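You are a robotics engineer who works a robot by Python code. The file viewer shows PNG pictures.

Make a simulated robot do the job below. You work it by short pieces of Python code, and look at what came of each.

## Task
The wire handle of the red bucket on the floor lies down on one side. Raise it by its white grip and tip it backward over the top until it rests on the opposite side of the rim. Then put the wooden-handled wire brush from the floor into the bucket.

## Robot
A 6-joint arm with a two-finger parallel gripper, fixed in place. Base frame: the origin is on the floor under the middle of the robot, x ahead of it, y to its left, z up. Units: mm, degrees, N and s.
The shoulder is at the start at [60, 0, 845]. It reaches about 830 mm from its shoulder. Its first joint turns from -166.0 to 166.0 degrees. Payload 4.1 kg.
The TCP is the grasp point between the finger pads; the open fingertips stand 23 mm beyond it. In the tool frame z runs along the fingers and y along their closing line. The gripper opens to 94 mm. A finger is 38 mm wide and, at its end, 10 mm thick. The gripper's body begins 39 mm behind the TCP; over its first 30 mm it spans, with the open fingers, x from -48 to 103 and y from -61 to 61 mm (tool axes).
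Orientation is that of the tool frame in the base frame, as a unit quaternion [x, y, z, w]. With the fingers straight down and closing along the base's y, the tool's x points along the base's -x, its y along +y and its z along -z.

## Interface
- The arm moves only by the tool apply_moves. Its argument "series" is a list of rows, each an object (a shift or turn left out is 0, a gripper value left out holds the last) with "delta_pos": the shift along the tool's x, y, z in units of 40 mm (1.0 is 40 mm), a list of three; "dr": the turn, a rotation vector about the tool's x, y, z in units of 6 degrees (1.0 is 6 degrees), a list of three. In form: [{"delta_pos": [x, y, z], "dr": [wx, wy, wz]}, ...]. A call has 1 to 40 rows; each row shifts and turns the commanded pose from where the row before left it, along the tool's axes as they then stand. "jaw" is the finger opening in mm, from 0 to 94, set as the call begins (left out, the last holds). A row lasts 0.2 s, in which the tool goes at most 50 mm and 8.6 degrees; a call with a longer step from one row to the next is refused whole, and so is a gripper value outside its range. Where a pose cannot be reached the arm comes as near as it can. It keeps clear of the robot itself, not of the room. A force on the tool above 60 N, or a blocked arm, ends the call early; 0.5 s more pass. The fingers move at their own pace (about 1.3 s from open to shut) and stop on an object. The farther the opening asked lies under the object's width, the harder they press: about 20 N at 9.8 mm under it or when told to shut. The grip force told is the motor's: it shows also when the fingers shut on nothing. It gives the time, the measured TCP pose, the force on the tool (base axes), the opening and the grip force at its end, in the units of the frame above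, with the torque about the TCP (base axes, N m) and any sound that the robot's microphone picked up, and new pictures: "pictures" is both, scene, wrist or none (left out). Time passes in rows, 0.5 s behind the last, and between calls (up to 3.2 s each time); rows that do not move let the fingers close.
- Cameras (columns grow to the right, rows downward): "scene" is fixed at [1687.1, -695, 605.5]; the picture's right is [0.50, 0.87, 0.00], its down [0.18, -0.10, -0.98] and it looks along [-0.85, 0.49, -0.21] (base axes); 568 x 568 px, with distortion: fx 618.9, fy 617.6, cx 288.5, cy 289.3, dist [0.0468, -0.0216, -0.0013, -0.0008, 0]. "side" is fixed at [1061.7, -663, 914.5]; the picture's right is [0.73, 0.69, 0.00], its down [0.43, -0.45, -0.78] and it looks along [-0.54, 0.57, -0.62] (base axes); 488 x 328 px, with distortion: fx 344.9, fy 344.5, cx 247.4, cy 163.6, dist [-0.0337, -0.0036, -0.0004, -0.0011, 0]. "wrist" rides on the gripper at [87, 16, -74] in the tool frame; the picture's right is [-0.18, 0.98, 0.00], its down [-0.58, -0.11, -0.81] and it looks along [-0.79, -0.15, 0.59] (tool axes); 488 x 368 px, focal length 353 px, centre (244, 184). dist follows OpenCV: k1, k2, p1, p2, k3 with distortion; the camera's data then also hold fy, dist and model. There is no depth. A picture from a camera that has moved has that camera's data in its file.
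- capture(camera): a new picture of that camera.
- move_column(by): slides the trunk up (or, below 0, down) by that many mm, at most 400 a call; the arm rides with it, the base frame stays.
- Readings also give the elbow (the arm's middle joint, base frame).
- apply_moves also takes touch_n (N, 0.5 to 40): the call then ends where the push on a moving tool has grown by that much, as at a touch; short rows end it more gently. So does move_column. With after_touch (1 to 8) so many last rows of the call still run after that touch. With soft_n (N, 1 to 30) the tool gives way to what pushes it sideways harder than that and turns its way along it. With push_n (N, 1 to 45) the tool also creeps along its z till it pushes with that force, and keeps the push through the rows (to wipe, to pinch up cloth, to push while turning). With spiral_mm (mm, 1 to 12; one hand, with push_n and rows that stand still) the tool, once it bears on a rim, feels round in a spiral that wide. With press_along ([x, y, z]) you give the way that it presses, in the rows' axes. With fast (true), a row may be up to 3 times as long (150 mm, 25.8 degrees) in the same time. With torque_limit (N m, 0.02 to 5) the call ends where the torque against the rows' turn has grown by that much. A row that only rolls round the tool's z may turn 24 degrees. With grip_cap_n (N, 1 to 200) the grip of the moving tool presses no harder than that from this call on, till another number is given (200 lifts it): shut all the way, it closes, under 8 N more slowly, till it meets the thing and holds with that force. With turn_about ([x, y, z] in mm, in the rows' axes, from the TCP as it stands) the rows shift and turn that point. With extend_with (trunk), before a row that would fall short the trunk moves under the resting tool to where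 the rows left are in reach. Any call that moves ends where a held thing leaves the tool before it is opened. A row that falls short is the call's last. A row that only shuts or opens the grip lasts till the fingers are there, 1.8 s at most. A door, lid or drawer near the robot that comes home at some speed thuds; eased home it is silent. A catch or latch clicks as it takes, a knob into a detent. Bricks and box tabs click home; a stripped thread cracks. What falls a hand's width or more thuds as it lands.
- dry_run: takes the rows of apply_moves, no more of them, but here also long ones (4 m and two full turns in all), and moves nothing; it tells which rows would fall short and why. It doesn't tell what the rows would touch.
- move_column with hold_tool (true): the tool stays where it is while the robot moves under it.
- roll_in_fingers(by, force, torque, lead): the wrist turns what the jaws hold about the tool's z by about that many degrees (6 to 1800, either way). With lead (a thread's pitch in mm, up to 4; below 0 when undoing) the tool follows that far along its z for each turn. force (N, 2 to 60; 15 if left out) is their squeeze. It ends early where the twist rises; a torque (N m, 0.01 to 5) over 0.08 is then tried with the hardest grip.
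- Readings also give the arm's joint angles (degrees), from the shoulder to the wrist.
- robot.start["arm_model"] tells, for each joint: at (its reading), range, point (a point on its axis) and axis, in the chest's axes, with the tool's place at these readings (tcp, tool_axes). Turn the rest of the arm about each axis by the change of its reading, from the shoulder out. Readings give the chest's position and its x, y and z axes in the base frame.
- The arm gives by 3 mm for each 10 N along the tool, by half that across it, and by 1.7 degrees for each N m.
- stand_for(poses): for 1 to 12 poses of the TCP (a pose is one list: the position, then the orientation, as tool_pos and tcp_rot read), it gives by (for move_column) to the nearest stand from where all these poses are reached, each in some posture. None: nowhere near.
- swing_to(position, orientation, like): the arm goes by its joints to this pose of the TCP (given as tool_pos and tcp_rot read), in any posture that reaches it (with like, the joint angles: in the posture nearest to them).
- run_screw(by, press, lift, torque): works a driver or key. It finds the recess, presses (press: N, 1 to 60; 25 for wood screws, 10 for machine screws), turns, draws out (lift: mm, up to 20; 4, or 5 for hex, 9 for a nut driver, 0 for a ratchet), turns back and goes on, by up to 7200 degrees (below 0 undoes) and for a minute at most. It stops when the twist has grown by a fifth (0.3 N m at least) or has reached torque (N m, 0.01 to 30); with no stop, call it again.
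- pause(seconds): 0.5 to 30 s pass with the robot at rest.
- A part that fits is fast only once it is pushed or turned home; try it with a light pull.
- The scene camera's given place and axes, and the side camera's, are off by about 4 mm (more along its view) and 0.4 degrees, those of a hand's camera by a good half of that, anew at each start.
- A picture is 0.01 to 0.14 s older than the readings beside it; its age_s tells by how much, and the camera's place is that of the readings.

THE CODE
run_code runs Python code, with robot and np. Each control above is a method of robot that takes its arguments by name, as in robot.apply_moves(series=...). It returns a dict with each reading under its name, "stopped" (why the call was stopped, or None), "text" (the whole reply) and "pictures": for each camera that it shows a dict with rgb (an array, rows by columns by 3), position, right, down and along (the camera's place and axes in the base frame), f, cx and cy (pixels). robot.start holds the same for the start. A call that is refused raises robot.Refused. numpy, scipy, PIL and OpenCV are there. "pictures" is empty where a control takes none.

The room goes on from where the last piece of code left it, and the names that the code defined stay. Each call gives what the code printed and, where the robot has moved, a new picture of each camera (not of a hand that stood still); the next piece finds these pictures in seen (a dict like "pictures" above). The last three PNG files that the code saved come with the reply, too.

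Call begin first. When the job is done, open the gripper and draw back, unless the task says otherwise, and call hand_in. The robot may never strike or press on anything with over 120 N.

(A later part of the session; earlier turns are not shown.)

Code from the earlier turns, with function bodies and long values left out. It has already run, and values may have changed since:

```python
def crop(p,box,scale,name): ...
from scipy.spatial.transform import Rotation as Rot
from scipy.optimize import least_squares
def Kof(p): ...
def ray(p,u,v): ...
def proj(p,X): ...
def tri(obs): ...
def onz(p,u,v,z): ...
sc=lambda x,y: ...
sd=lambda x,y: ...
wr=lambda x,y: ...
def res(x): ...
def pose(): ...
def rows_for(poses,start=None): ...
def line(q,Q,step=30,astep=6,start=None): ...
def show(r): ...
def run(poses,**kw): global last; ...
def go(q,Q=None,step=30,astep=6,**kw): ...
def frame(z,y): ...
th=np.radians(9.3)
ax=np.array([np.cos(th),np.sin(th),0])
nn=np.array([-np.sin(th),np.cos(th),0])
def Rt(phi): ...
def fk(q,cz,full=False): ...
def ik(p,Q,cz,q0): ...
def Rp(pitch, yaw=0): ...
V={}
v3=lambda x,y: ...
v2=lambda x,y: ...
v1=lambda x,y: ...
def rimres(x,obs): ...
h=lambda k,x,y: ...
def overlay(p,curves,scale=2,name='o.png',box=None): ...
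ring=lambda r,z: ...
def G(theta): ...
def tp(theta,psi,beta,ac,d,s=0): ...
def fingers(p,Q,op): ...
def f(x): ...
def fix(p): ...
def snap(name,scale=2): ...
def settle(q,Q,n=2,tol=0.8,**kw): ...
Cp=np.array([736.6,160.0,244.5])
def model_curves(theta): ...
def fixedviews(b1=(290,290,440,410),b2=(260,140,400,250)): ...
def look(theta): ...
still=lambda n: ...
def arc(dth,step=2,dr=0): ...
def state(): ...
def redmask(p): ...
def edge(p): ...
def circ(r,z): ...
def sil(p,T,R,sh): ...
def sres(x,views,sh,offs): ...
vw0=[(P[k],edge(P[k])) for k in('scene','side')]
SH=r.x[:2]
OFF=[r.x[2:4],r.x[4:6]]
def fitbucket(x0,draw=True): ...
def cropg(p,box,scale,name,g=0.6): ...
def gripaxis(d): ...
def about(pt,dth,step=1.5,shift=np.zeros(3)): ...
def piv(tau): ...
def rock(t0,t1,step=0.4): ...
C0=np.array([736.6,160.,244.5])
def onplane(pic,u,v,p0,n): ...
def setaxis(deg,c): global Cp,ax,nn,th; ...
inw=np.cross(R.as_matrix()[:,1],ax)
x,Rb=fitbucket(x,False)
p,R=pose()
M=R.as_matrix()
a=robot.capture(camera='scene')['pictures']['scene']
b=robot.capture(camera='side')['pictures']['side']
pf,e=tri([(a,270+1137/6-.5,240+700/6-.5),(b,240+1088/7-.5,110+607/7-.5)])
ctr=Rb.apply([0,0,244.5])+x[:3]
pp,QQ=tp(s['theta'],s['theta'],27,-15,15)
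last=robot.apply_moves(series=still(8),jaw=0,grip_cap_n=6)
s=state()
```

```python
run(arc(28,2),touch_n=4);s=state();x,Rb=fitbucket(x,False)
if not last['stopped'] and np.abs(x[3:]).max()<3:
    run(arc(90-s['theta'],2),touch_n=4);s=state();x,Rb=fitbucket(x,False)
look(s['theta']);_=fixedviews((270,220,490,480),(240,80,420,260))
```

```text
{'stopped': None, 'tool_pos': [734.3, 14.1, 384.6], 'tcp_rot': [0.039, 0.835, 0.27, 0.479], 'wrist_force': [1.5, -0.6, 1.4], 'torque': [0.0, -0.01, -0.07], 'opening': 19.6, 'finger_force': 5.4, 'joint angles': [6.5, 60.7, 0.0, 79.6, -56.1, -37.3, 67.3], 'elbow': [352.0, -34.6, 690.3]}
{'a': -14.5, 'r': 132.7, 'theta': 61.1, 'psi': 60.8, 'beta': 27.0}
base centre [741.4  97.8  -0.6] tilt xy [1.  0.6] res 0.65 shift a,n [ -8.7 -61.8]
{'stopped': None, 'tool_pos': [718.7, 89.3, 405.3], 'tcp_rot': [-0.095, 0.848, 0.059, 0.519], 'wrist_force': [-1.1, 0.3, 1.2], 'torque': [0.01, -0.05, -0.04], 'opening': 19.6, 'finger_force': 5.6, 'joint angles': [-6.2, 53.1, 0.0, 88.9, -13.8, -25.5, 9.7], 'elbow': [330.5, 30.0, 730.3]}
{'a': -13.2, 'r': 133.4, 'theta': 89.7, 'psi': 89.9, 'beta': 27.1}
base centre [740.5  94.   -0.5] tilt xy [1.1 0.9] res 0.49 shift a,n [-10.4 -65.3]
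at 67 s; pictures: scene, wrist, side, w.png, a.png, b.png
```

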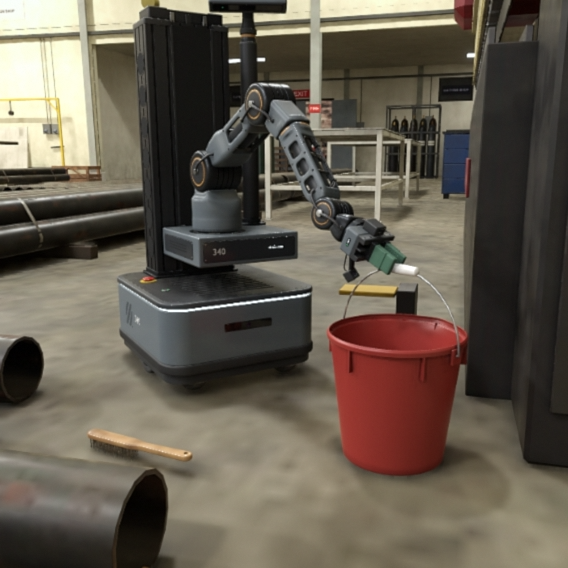

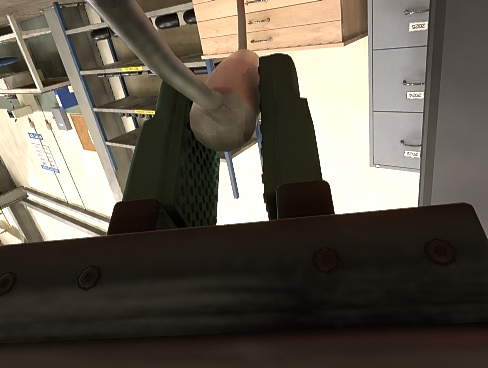

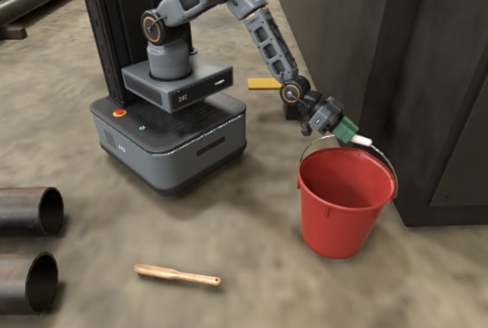

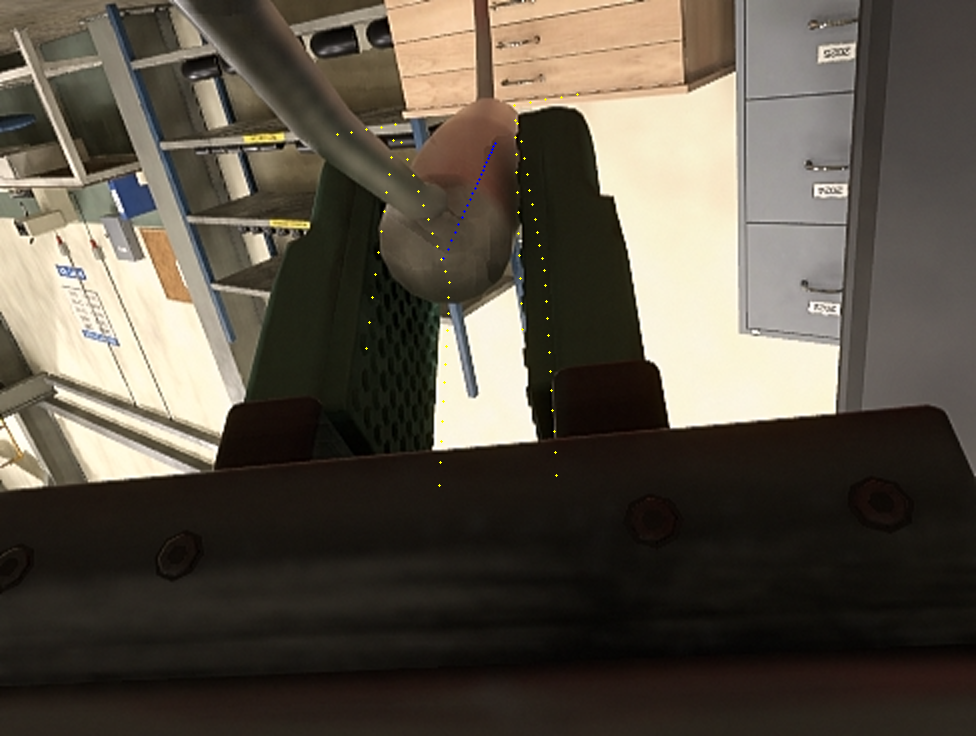

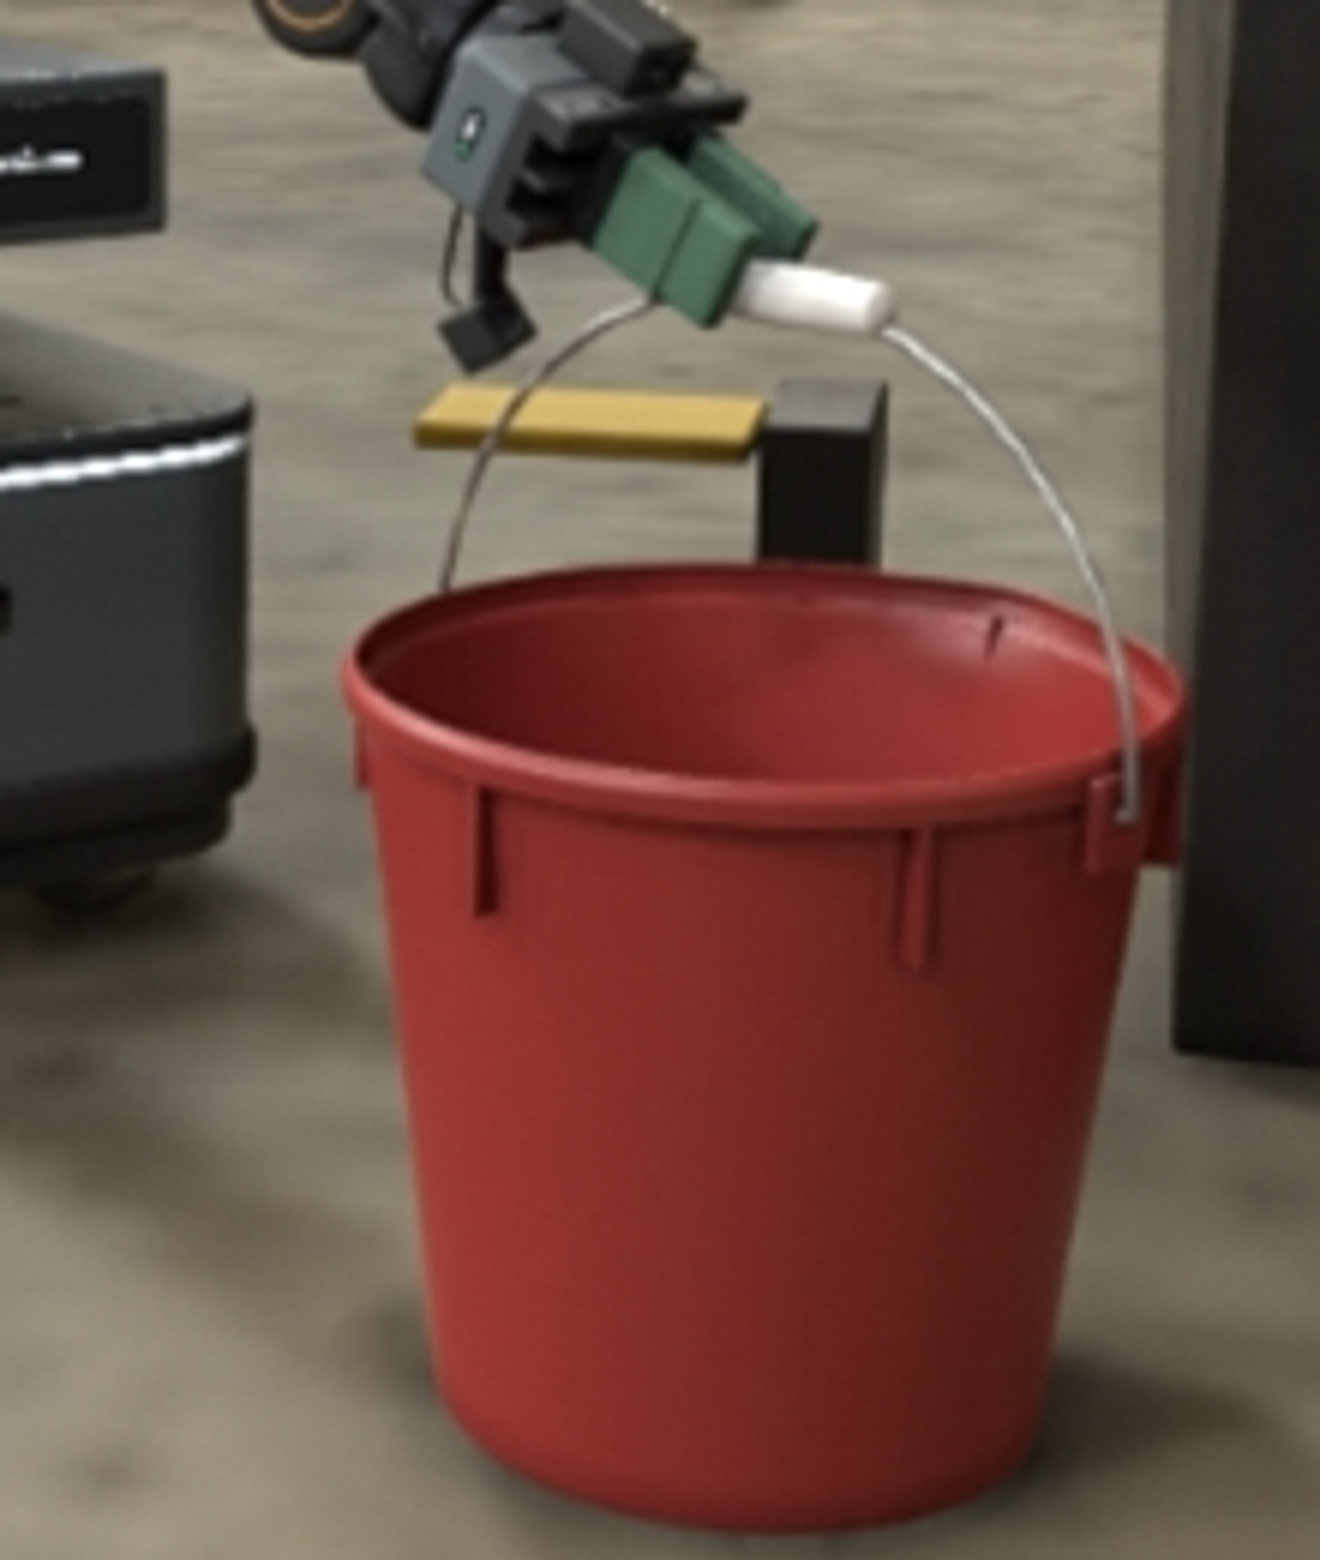

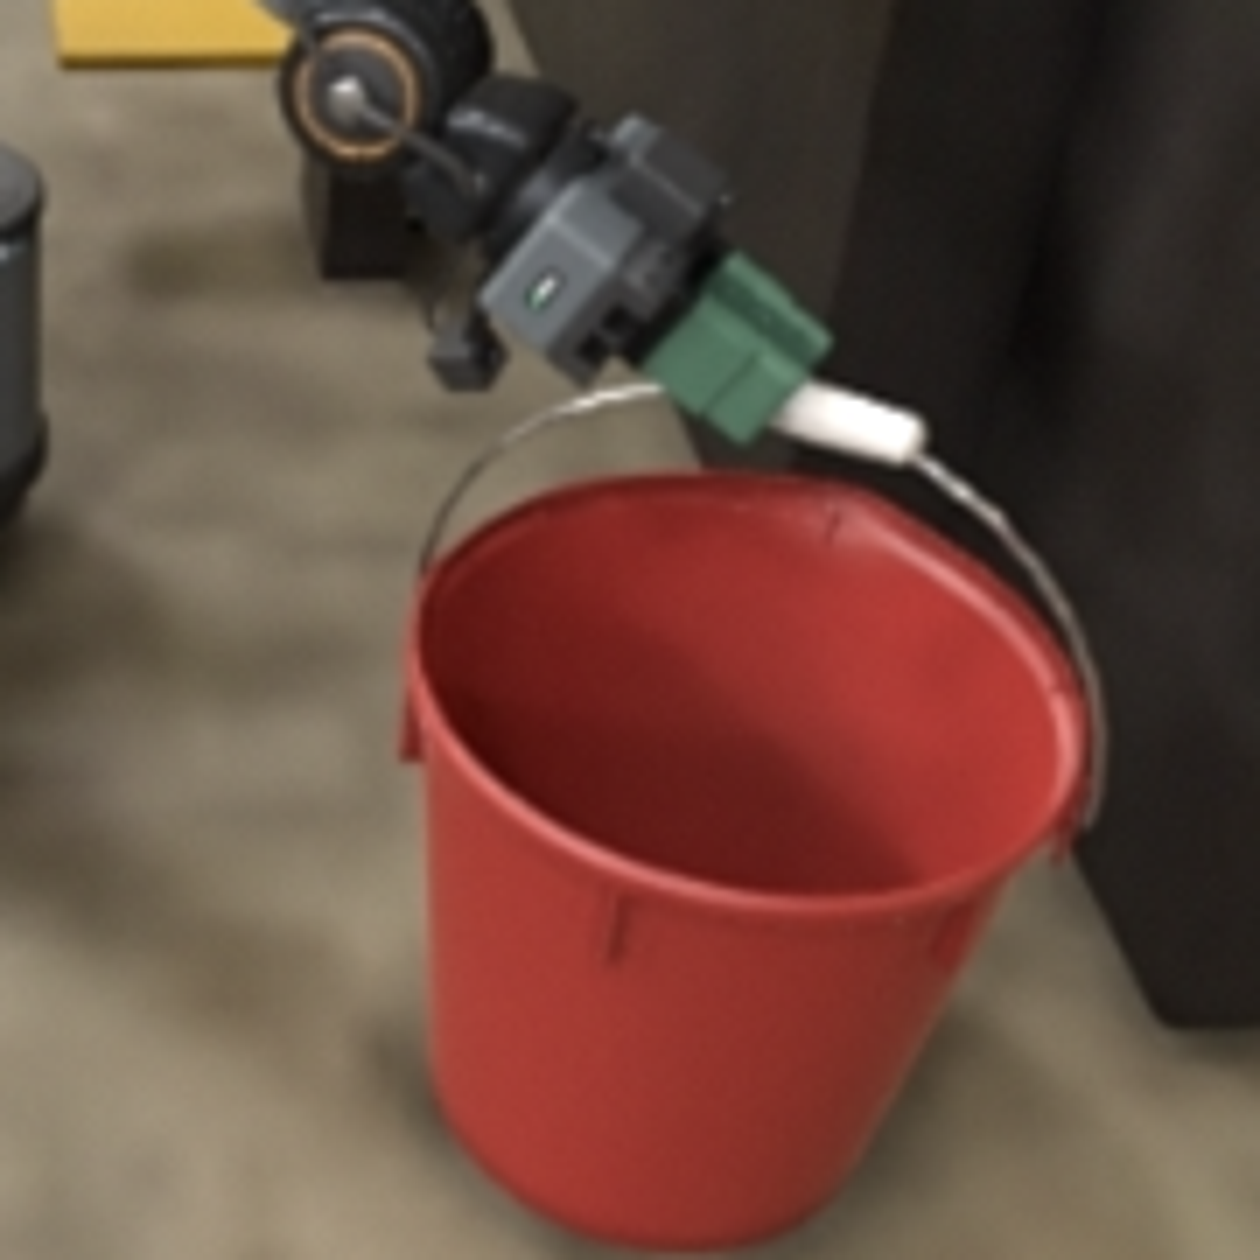

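```python
f0=lambda x:sres(x,vw0,SH,OFF)
r=least_squares(f0,[736.3,160,0,0,0],jac=lambda x:np.stack([(f0(x+d)-f0(x-d))/.4 for d in .2*np.eye(5)],1),loss='cauchy');print('start fit',r.x);X0=r.x
last=robot.apply_moves(series=still(6),jaw=0,grip_cap_n=30);show(last)
p,R=pose();zset=p[2]
go(p+[0,0,14],R,step=2)
last=robot.pause(seconds=1);show(last)
x,Rb=fitbucket(x,True);w=snap('w')
```

```text
start fit [734.8 161.6  -0.2   1.    1. ]
{'stopped': None, 'tool_pos': [719.0, 90.6, 406.4], 'tcp_rot': [-0.094, 0.847, 0.058, 0.52], 'wrist_force': [-1.5, -0.8, 2.2], 'torque': [-0.08, 0.0, -0.02], 'opening': 19.1, 'finger_force': 20.0, 'joint angles': [-6.3, 53.1, 0.0, 89.0, -13.3, -25.6, 9.1], 'elbow': [331.2, 30.8, 730.6]}
   mean force: [-1.67, -0.95, 2.46]
{'stopped': None, 'tool_pos': [716.6, 89.5, 419.5], 'tcp_rot': [-0.094, 0.849, 0.059, 0.517], 'wrist_force': [0.0, 0.7, -3.7], 'torque': [-0.05, 0.1, 0.02], 'opening': 19.1, 'finger_force': 20.2, 'joint angles': [-6.2, 51.0, 0.0, 89.8, -14.4, -24.2, 10.3], 'elbow': [321.0, 31.6, 735.6]}
{'stopped': None, 'tool_pos': [716.6, 89.5, 419.2], 'tcp_rot': [-0.094, 0.848, 0.058, 0.518], 'wrist_force': [0.1, -0.7, -4.6], 'torque': [0.02, 0.1, 0.03], 'opening': 19.1, 'finger_force': 19.7, 'joint angles': [-6.2, 51.0, 0.0, 89.8, -14.4, -24.2, 10.3], 'elbow': [321.0, 31.6, 735.6]}
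   mean force: [0.03, 0.21, -4.02]
base centre [738.8  94.1  12.3] tilt xy [1.4 1.1] res 0.52 shift a,n [-12.  -64.9]
at 71 s; pictures: scene, wrist, side, a.png, b.png, w.png
```

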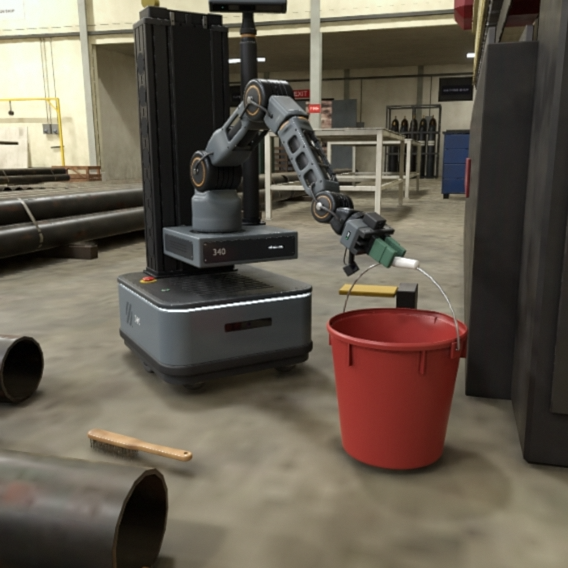

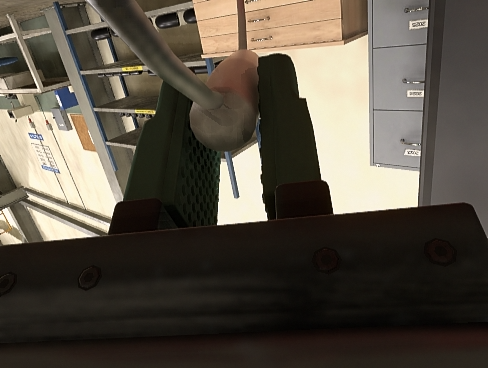

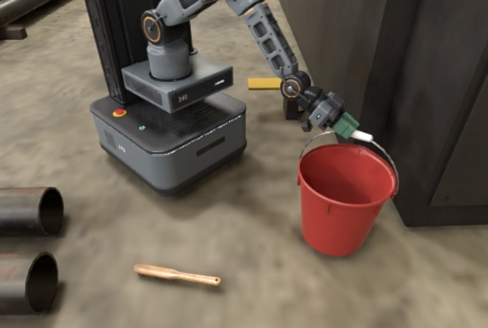

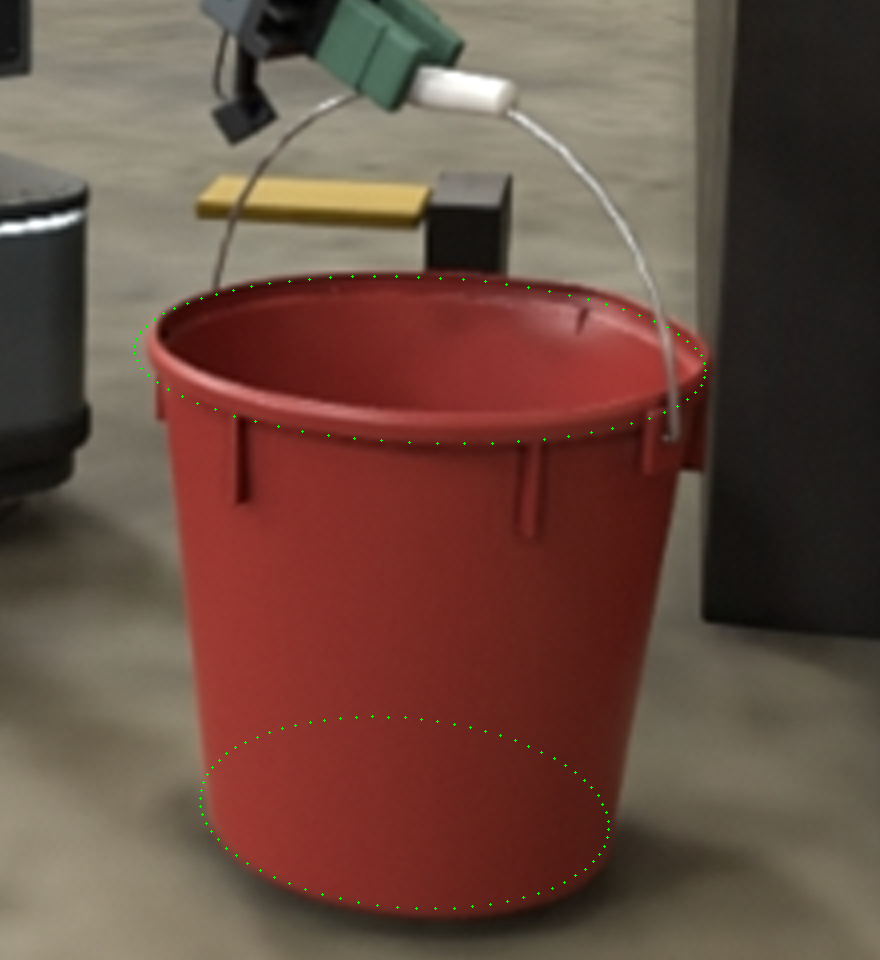

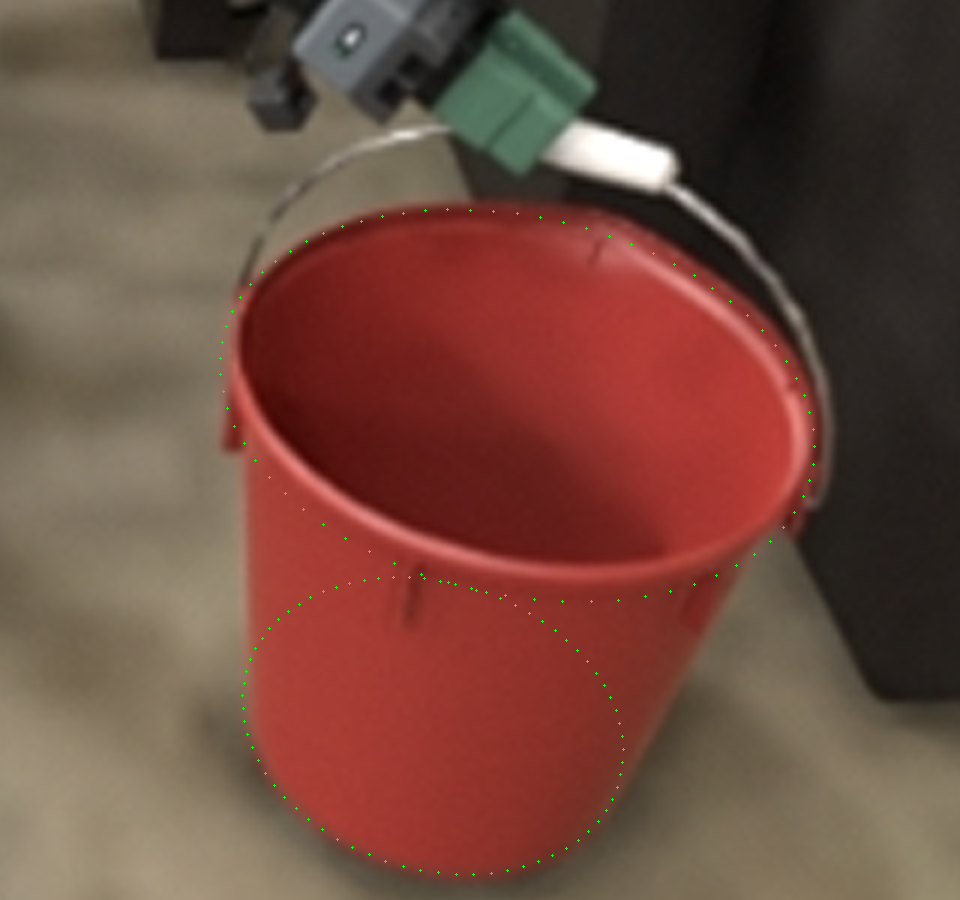

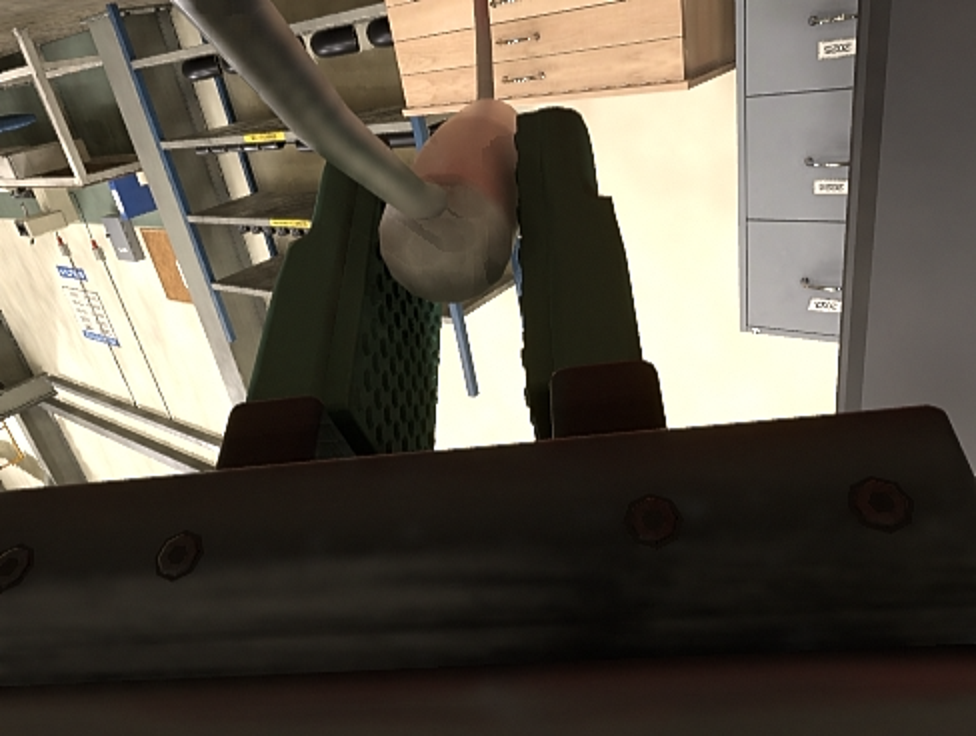

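```python
p,R=pose();c=np.array([741,92.5,0]);d=np.r_[X0[:2]-x[:2],0]-[0,1.5,0]
ps=[]
for i in range(1,21):
    u=0.5-0.5*np.cos(np.pi*i/20);T=Rot.from_euler('z',-3.4*u,degrees=True)
    ps.append((c+T.apply(p-c)+d*u,T*R))
run(ps)
last=robot.pause(seconds=1)
x,Rb=fitbucket(x+np.r_[d,0,0],False)
p,R=pose();go(p-[0,0,12.5],R,step=1.5)
last=robot.pause(seconds=1);show(last)
x,Rb=fitbucket(x,True);print('vs start',x-X0)
```

```text
{'stopped': None, 'tool_pos': [714.2, 156.8, 418.6], 'tcp_rot': [-0.068, 0.849, 0.045, 0.521], 'wrist_force': [-0.5, -0.1, -4.3], 'torque': [-0.01, 0.12, 0.0], 'opening': 19.1, 'finger_force': 19.8, 'joint angles': [-14.7, 52.2, 0.0, 87.4, 11.6, -23.0, -8.1], 'elbow': [321.2, 70.7, 735.3]}
base centre [734.  159.6  12.9] tilt xy [1.3 1.4] res 0.57 shift a,n [-2.3  0.1]
{'stopped': None, 'tool_pos': [713.3, 155.7, 408.2], 'tcp_rot': [-0.07, 0.849, 0.046, 0.521], 'wrist_force': [-0.7, 1.0, -5.0], 'torque': [0.03, 0.09, -0.02], 'opening': 19.1, 'finger_force': 19.9, 'joint angles': [-14.6, 53.6, 0.0, 87.1, 11.0, -24.1, -7.5], 'elbow': [326.1, 68.1, 724.4]}
{'stopped': None, 'tool_pos': [713.3, 155.7, 408.3], 'tcp_rot': [-0.07, 0.849, 0.046, 0.521], 'wrist_force': [-0.9, 0.3, -3.8], 'torque': [0.02, 0.11, 0.02], 'opening': 19.1, 'finger_force': 20.1, 'joint angles': [-14.6, 53.6, 0.0, 87.1, 11.0, -24.1, -7.5], 'elbow': [326.1, 68.1, 724.4]}
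   mean force: [0.03, -0.14, -4.01]
base centre [733.1 158.4   2.3] tilt xy [1.  1.4] res 0.53 shift a,n [-3.5 -0.9]
vs start [-1.7 -3.2  2.5 -0.   0.4]
at 80 s; pictures: scene, wrist, side, a.png, b.png
```

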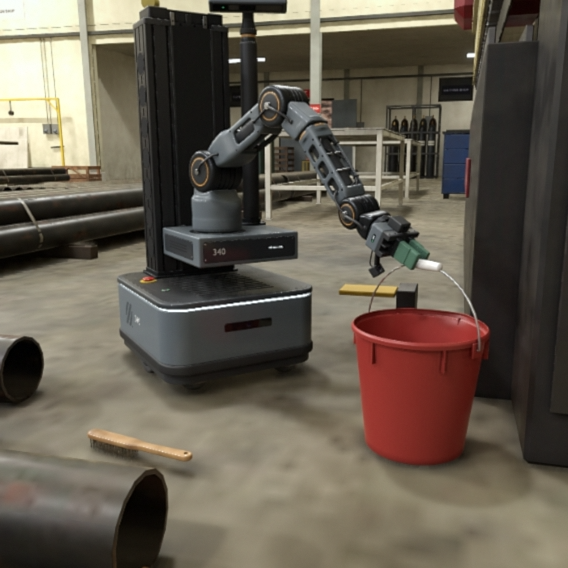

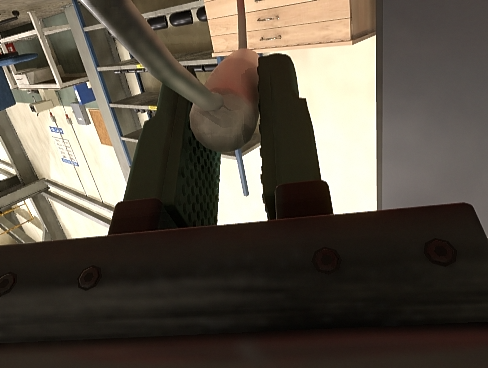

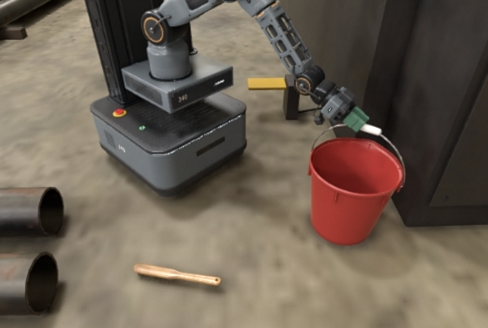

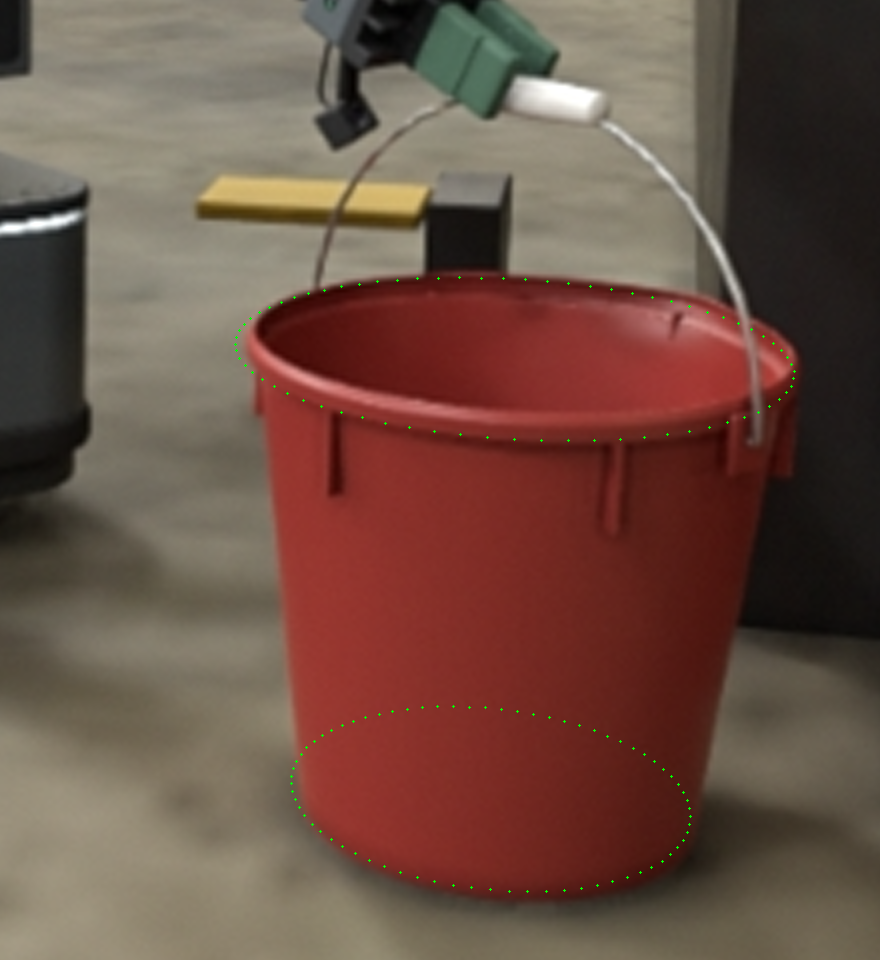

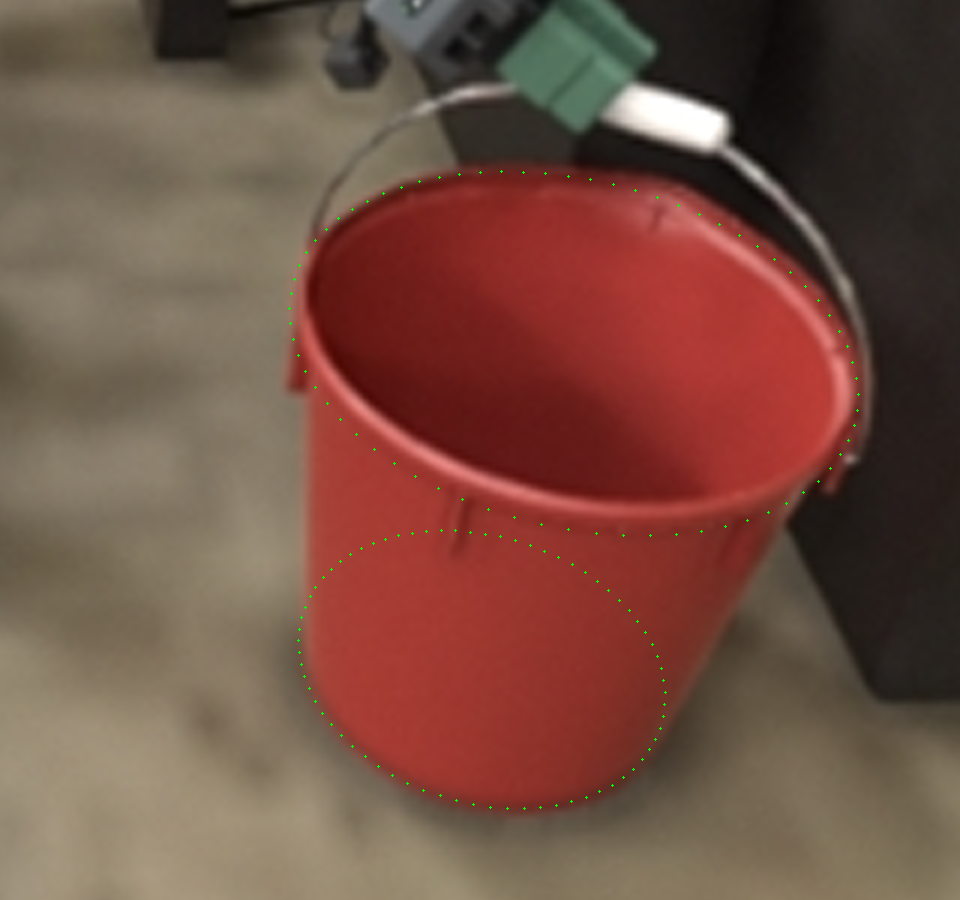

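```python
for i in range(4):
    p,R=pose();go(p-[0,0,1.6 if i else 2.5],R,step=1)
    last=robot.pause(seconds=0.6);fz=last['mean force'][2];print(last['tool_pos'],last['mean force'])
    if fz>-1.0: break
last=robot.apply_moves(series=still(5),jaw=0,grip_cap_n=5);show(last)
x,Rb=fitbucket(x,False);print('vs start',x-X0)
setaxis(9.4,C0+np.r_[(x-X0)[:2],0]);s=state()
a=robot.capture(camera='scene')['pictures']['scene'];b=robot.capture(camera='side')['pictures']['side']
# machine outline on the floor drawn as uprights, with the planned wrist path
pts=[(920,301),(677,533),(622,475),(447,605)]
cur=[(np.linspace([u,v,0],[u,v,900],40),(255,255,0)) for u,v in pts]
W=[];q=np.array(last['joint angles'])
for t_ in (110,130,150,160,170):
    pp,QQ=tp(t_,t_,27,-15,12);q,e=ik(pp,QQ,571,q);_,_,jp=fk(q,571,True);print(t_,pp,q,round(e,1),jp[2],jp[4]);W+=[pp,jp[4]]
cur.append((np.array(W),(0,255,255)))
overlay(a,cur,3,'a.png',(300,0,568,480));overlay(b,cur,4,'b.png',(220,0,488,260))
```

```text
{'stopped': None, 'tool_pos': [713.4, 155.6, 406.1], 'tcp_rot': [-0.069, 0.849, 0.045, 0.521], 'wrist_force': [-0.1, 0.0, -3.8], 'torque': [-0.01, 0.07, 0.01], 'opening': 19.1, 'finger_force': 19.4, 'joint angles': [-14.5, 53.8, 0.0, 87.1, 10.7, -24.3, -7.2], 'elbow': [324.1, 68.5, 727.8]}
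[713.3, 155.6, 406.1] [-0.04, 0.19, -3.83]
{'stopped': None, 'tool_pos': [712.2, 156.8, 406.4], 'tcp_rot': [-0.07, 0.848, 0.044, 0.523], 'wrist_force': [-2.6, -0.8, 1.8], 'torque': [-0.12, 0.05, -0.03], 'opening': 19.1, 'finger_force': 19.4, 'joint angles': [-14.7, 53.9, 0.0, 87.1, 11.3, -24.6, -7.8], 'elbow': [326.3, 69.8, 726.3]}
[711.9, 156.6, 406.2] [-1.63, -0.81, 1.59]
{'stopped': None, 'tool_pos': [711.9, 157.0, 406.2], 'tcp_rot': [-0.069, 0.849, 0.043, 0.523], 'wrist_force': [-1.5, -0.2, 1.8], 'torque': [-0.04, -0.05, -0.03], 'opening': 19.7, 'finger_force': 6.0, 'joint angles': [-14.8, 53.9, 0.0, 87.1, 11.6, -24.6, -8.0], 'elbow': [323.3, 70.1, 725.7]}
   mean force: [-1.39, -0.48, 1.52]
base centre [733.9 157.3   0.7] tilt xy [0.9 1.2] res 0.49 shift a,n [-2.9 -2.1]
vs start [-0.9 -4.3  0.8 -0.2  0.2]
{'a': -11.3, 'r': 134.5, 'theta': 92.2, 'psi': 90.0, 'beta': 26.7}
110 [700.1 206.2 397.5] [-23.4  57.    0.   83.7  44.7 -31.4 -51.7] 0.0 [318.6 111.6 710.8] [540.  207.6 473. ]
130 [692.1 254.5 369.2] [-30.9  66.1   0.   73.7  61.3 -43.  -80.5] 0.0 [317.8 153.8 664.7] [528.1 279.7 430.7]
150 [686.2 290.4 325.9] [ -36.    79.8    0.    57.9   67.8  -54.2 -102.6] 0.0 [314.1 184.1 590.7] [519.2 333.3 366.1]
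160 [684.2 302.2 300.2] [ -37.6   88.7    0.    46.6   69.   -58.6 -113.7] 0.0 [308.2 190.7 541.7] [516.3 350.9 327.7]
170 [683.  309.4 272.8] [ -38.6  101.1    0.    28.8   70.   -61.3 -127.4] 0.0 [294.4 186.3 475.3] [514.5 361.8 286.7]
at 84 s; pictures: scene, wrist, side, a.png, b.png
```

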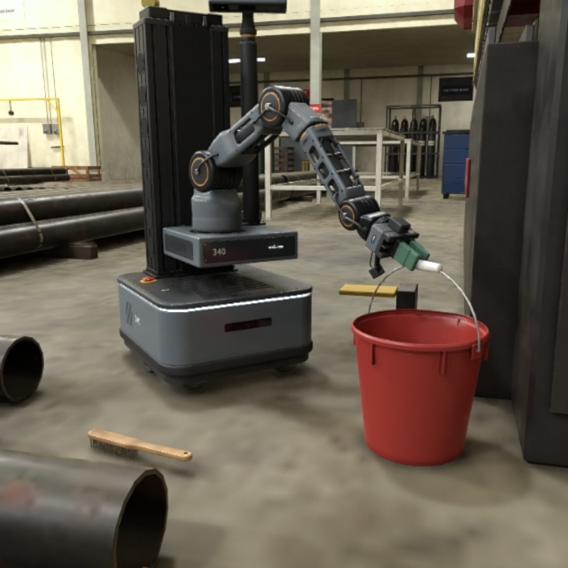

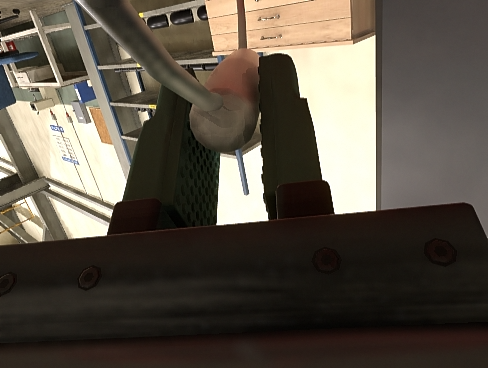

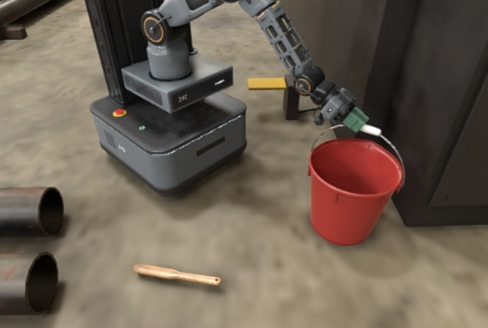

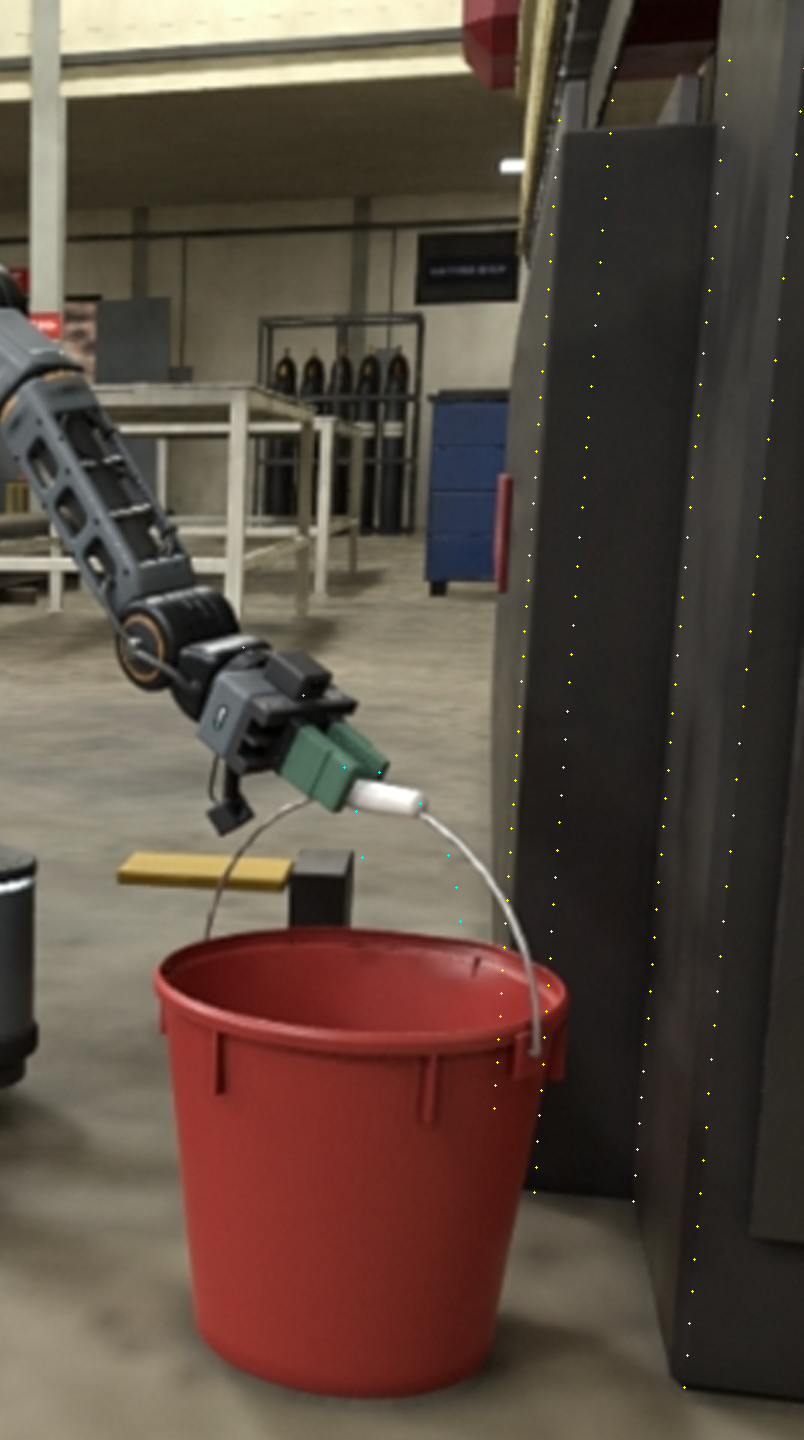

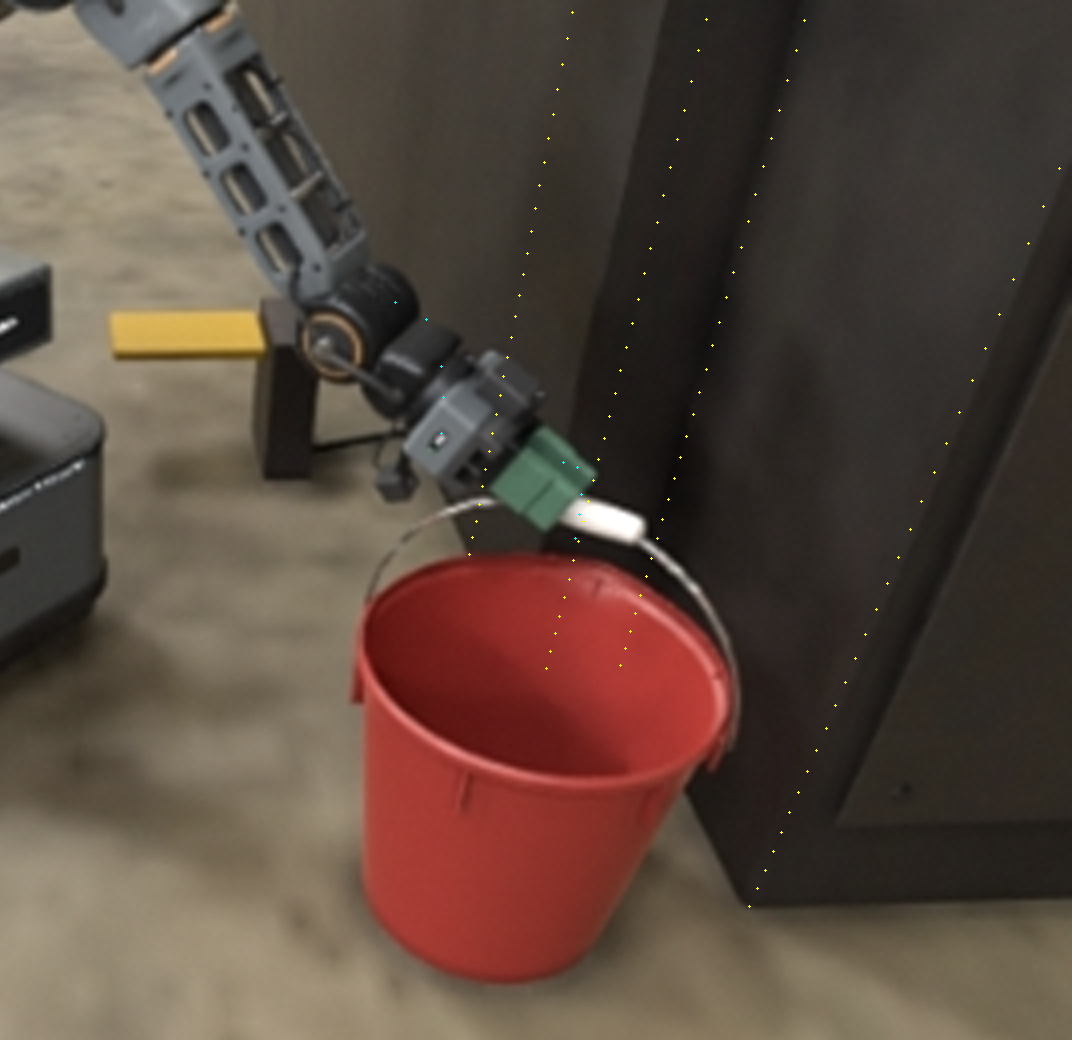

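```python
run(arc(30,2,dr=0.5),touch_n=4);s=state();x,Rb=fitbucket(x,False)
if not last['stopped'] and np.abs(x[3:]-1).max()<2:
    run(arc(148-s['theta'],2),touch_n=4);s=state();x,Rb=fitbucket(x,False)
print(x-X0)
look(s['theta']);_=fixedviews((340,240,520,400),(270,80,420,220))
```

```text
{'stopped': None, 'tool_pos': [698.2, 235.1, 381.0], 'tcp_rot': [-0.203, 0.81, -0.179, 0.52], 'wrist_force': [0.9, -1.1, -1.8], 'torque': [0.02, 0.06, -0.08], 'opening': 19.7, 'finger_force': 6.3, 'joint angles': [-27.7, 62.0, 0.0, 77.6, 56.1, -36.7, -68.8], 'elbow': [319.7, 134.2, 685.6]}
{'a': -12.2, 'r': 133.2, 'theta': 122.1, 'psi': 120.1, 'beta': 27.1}
base centre [733.1 160.3  -0.4] tilt xy [1.2 0.9] res 0.5 shift a,n [-3.1  0.8]
{'stopped': None, 'tool_pos': [691.7, 285.8, 330.9], 'tcp_rot': [-0.305, 0.732, -0.358, 0.494], 'wrist_force': [0.2, -0.8, -0.9], 'torque': [0.06, 0.0, -0.04], 'opening': 19.7, 'finger_force': 6.2, 'joint angles': [-35.1, 77.9, 0.0, 59.5, 67.5, -51.5, -98.8], 'elbow': [314.7, 179.3, 598.6]}
{'a': -10.3, 'r': 133.4, 'theta': 147.9, 'psi': 145.5, 'beta': 26.9}
base centre [733.3 160.5  -0.3] tilt xy [1.3 0.8] res 0.52 shift a,n [-2.9  1. ]
[-1.5 -1.1 -0.2  0.2 -0.1]
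at 91 s; pictures: scene, wrist, side, w.png, a.png, b.png
```

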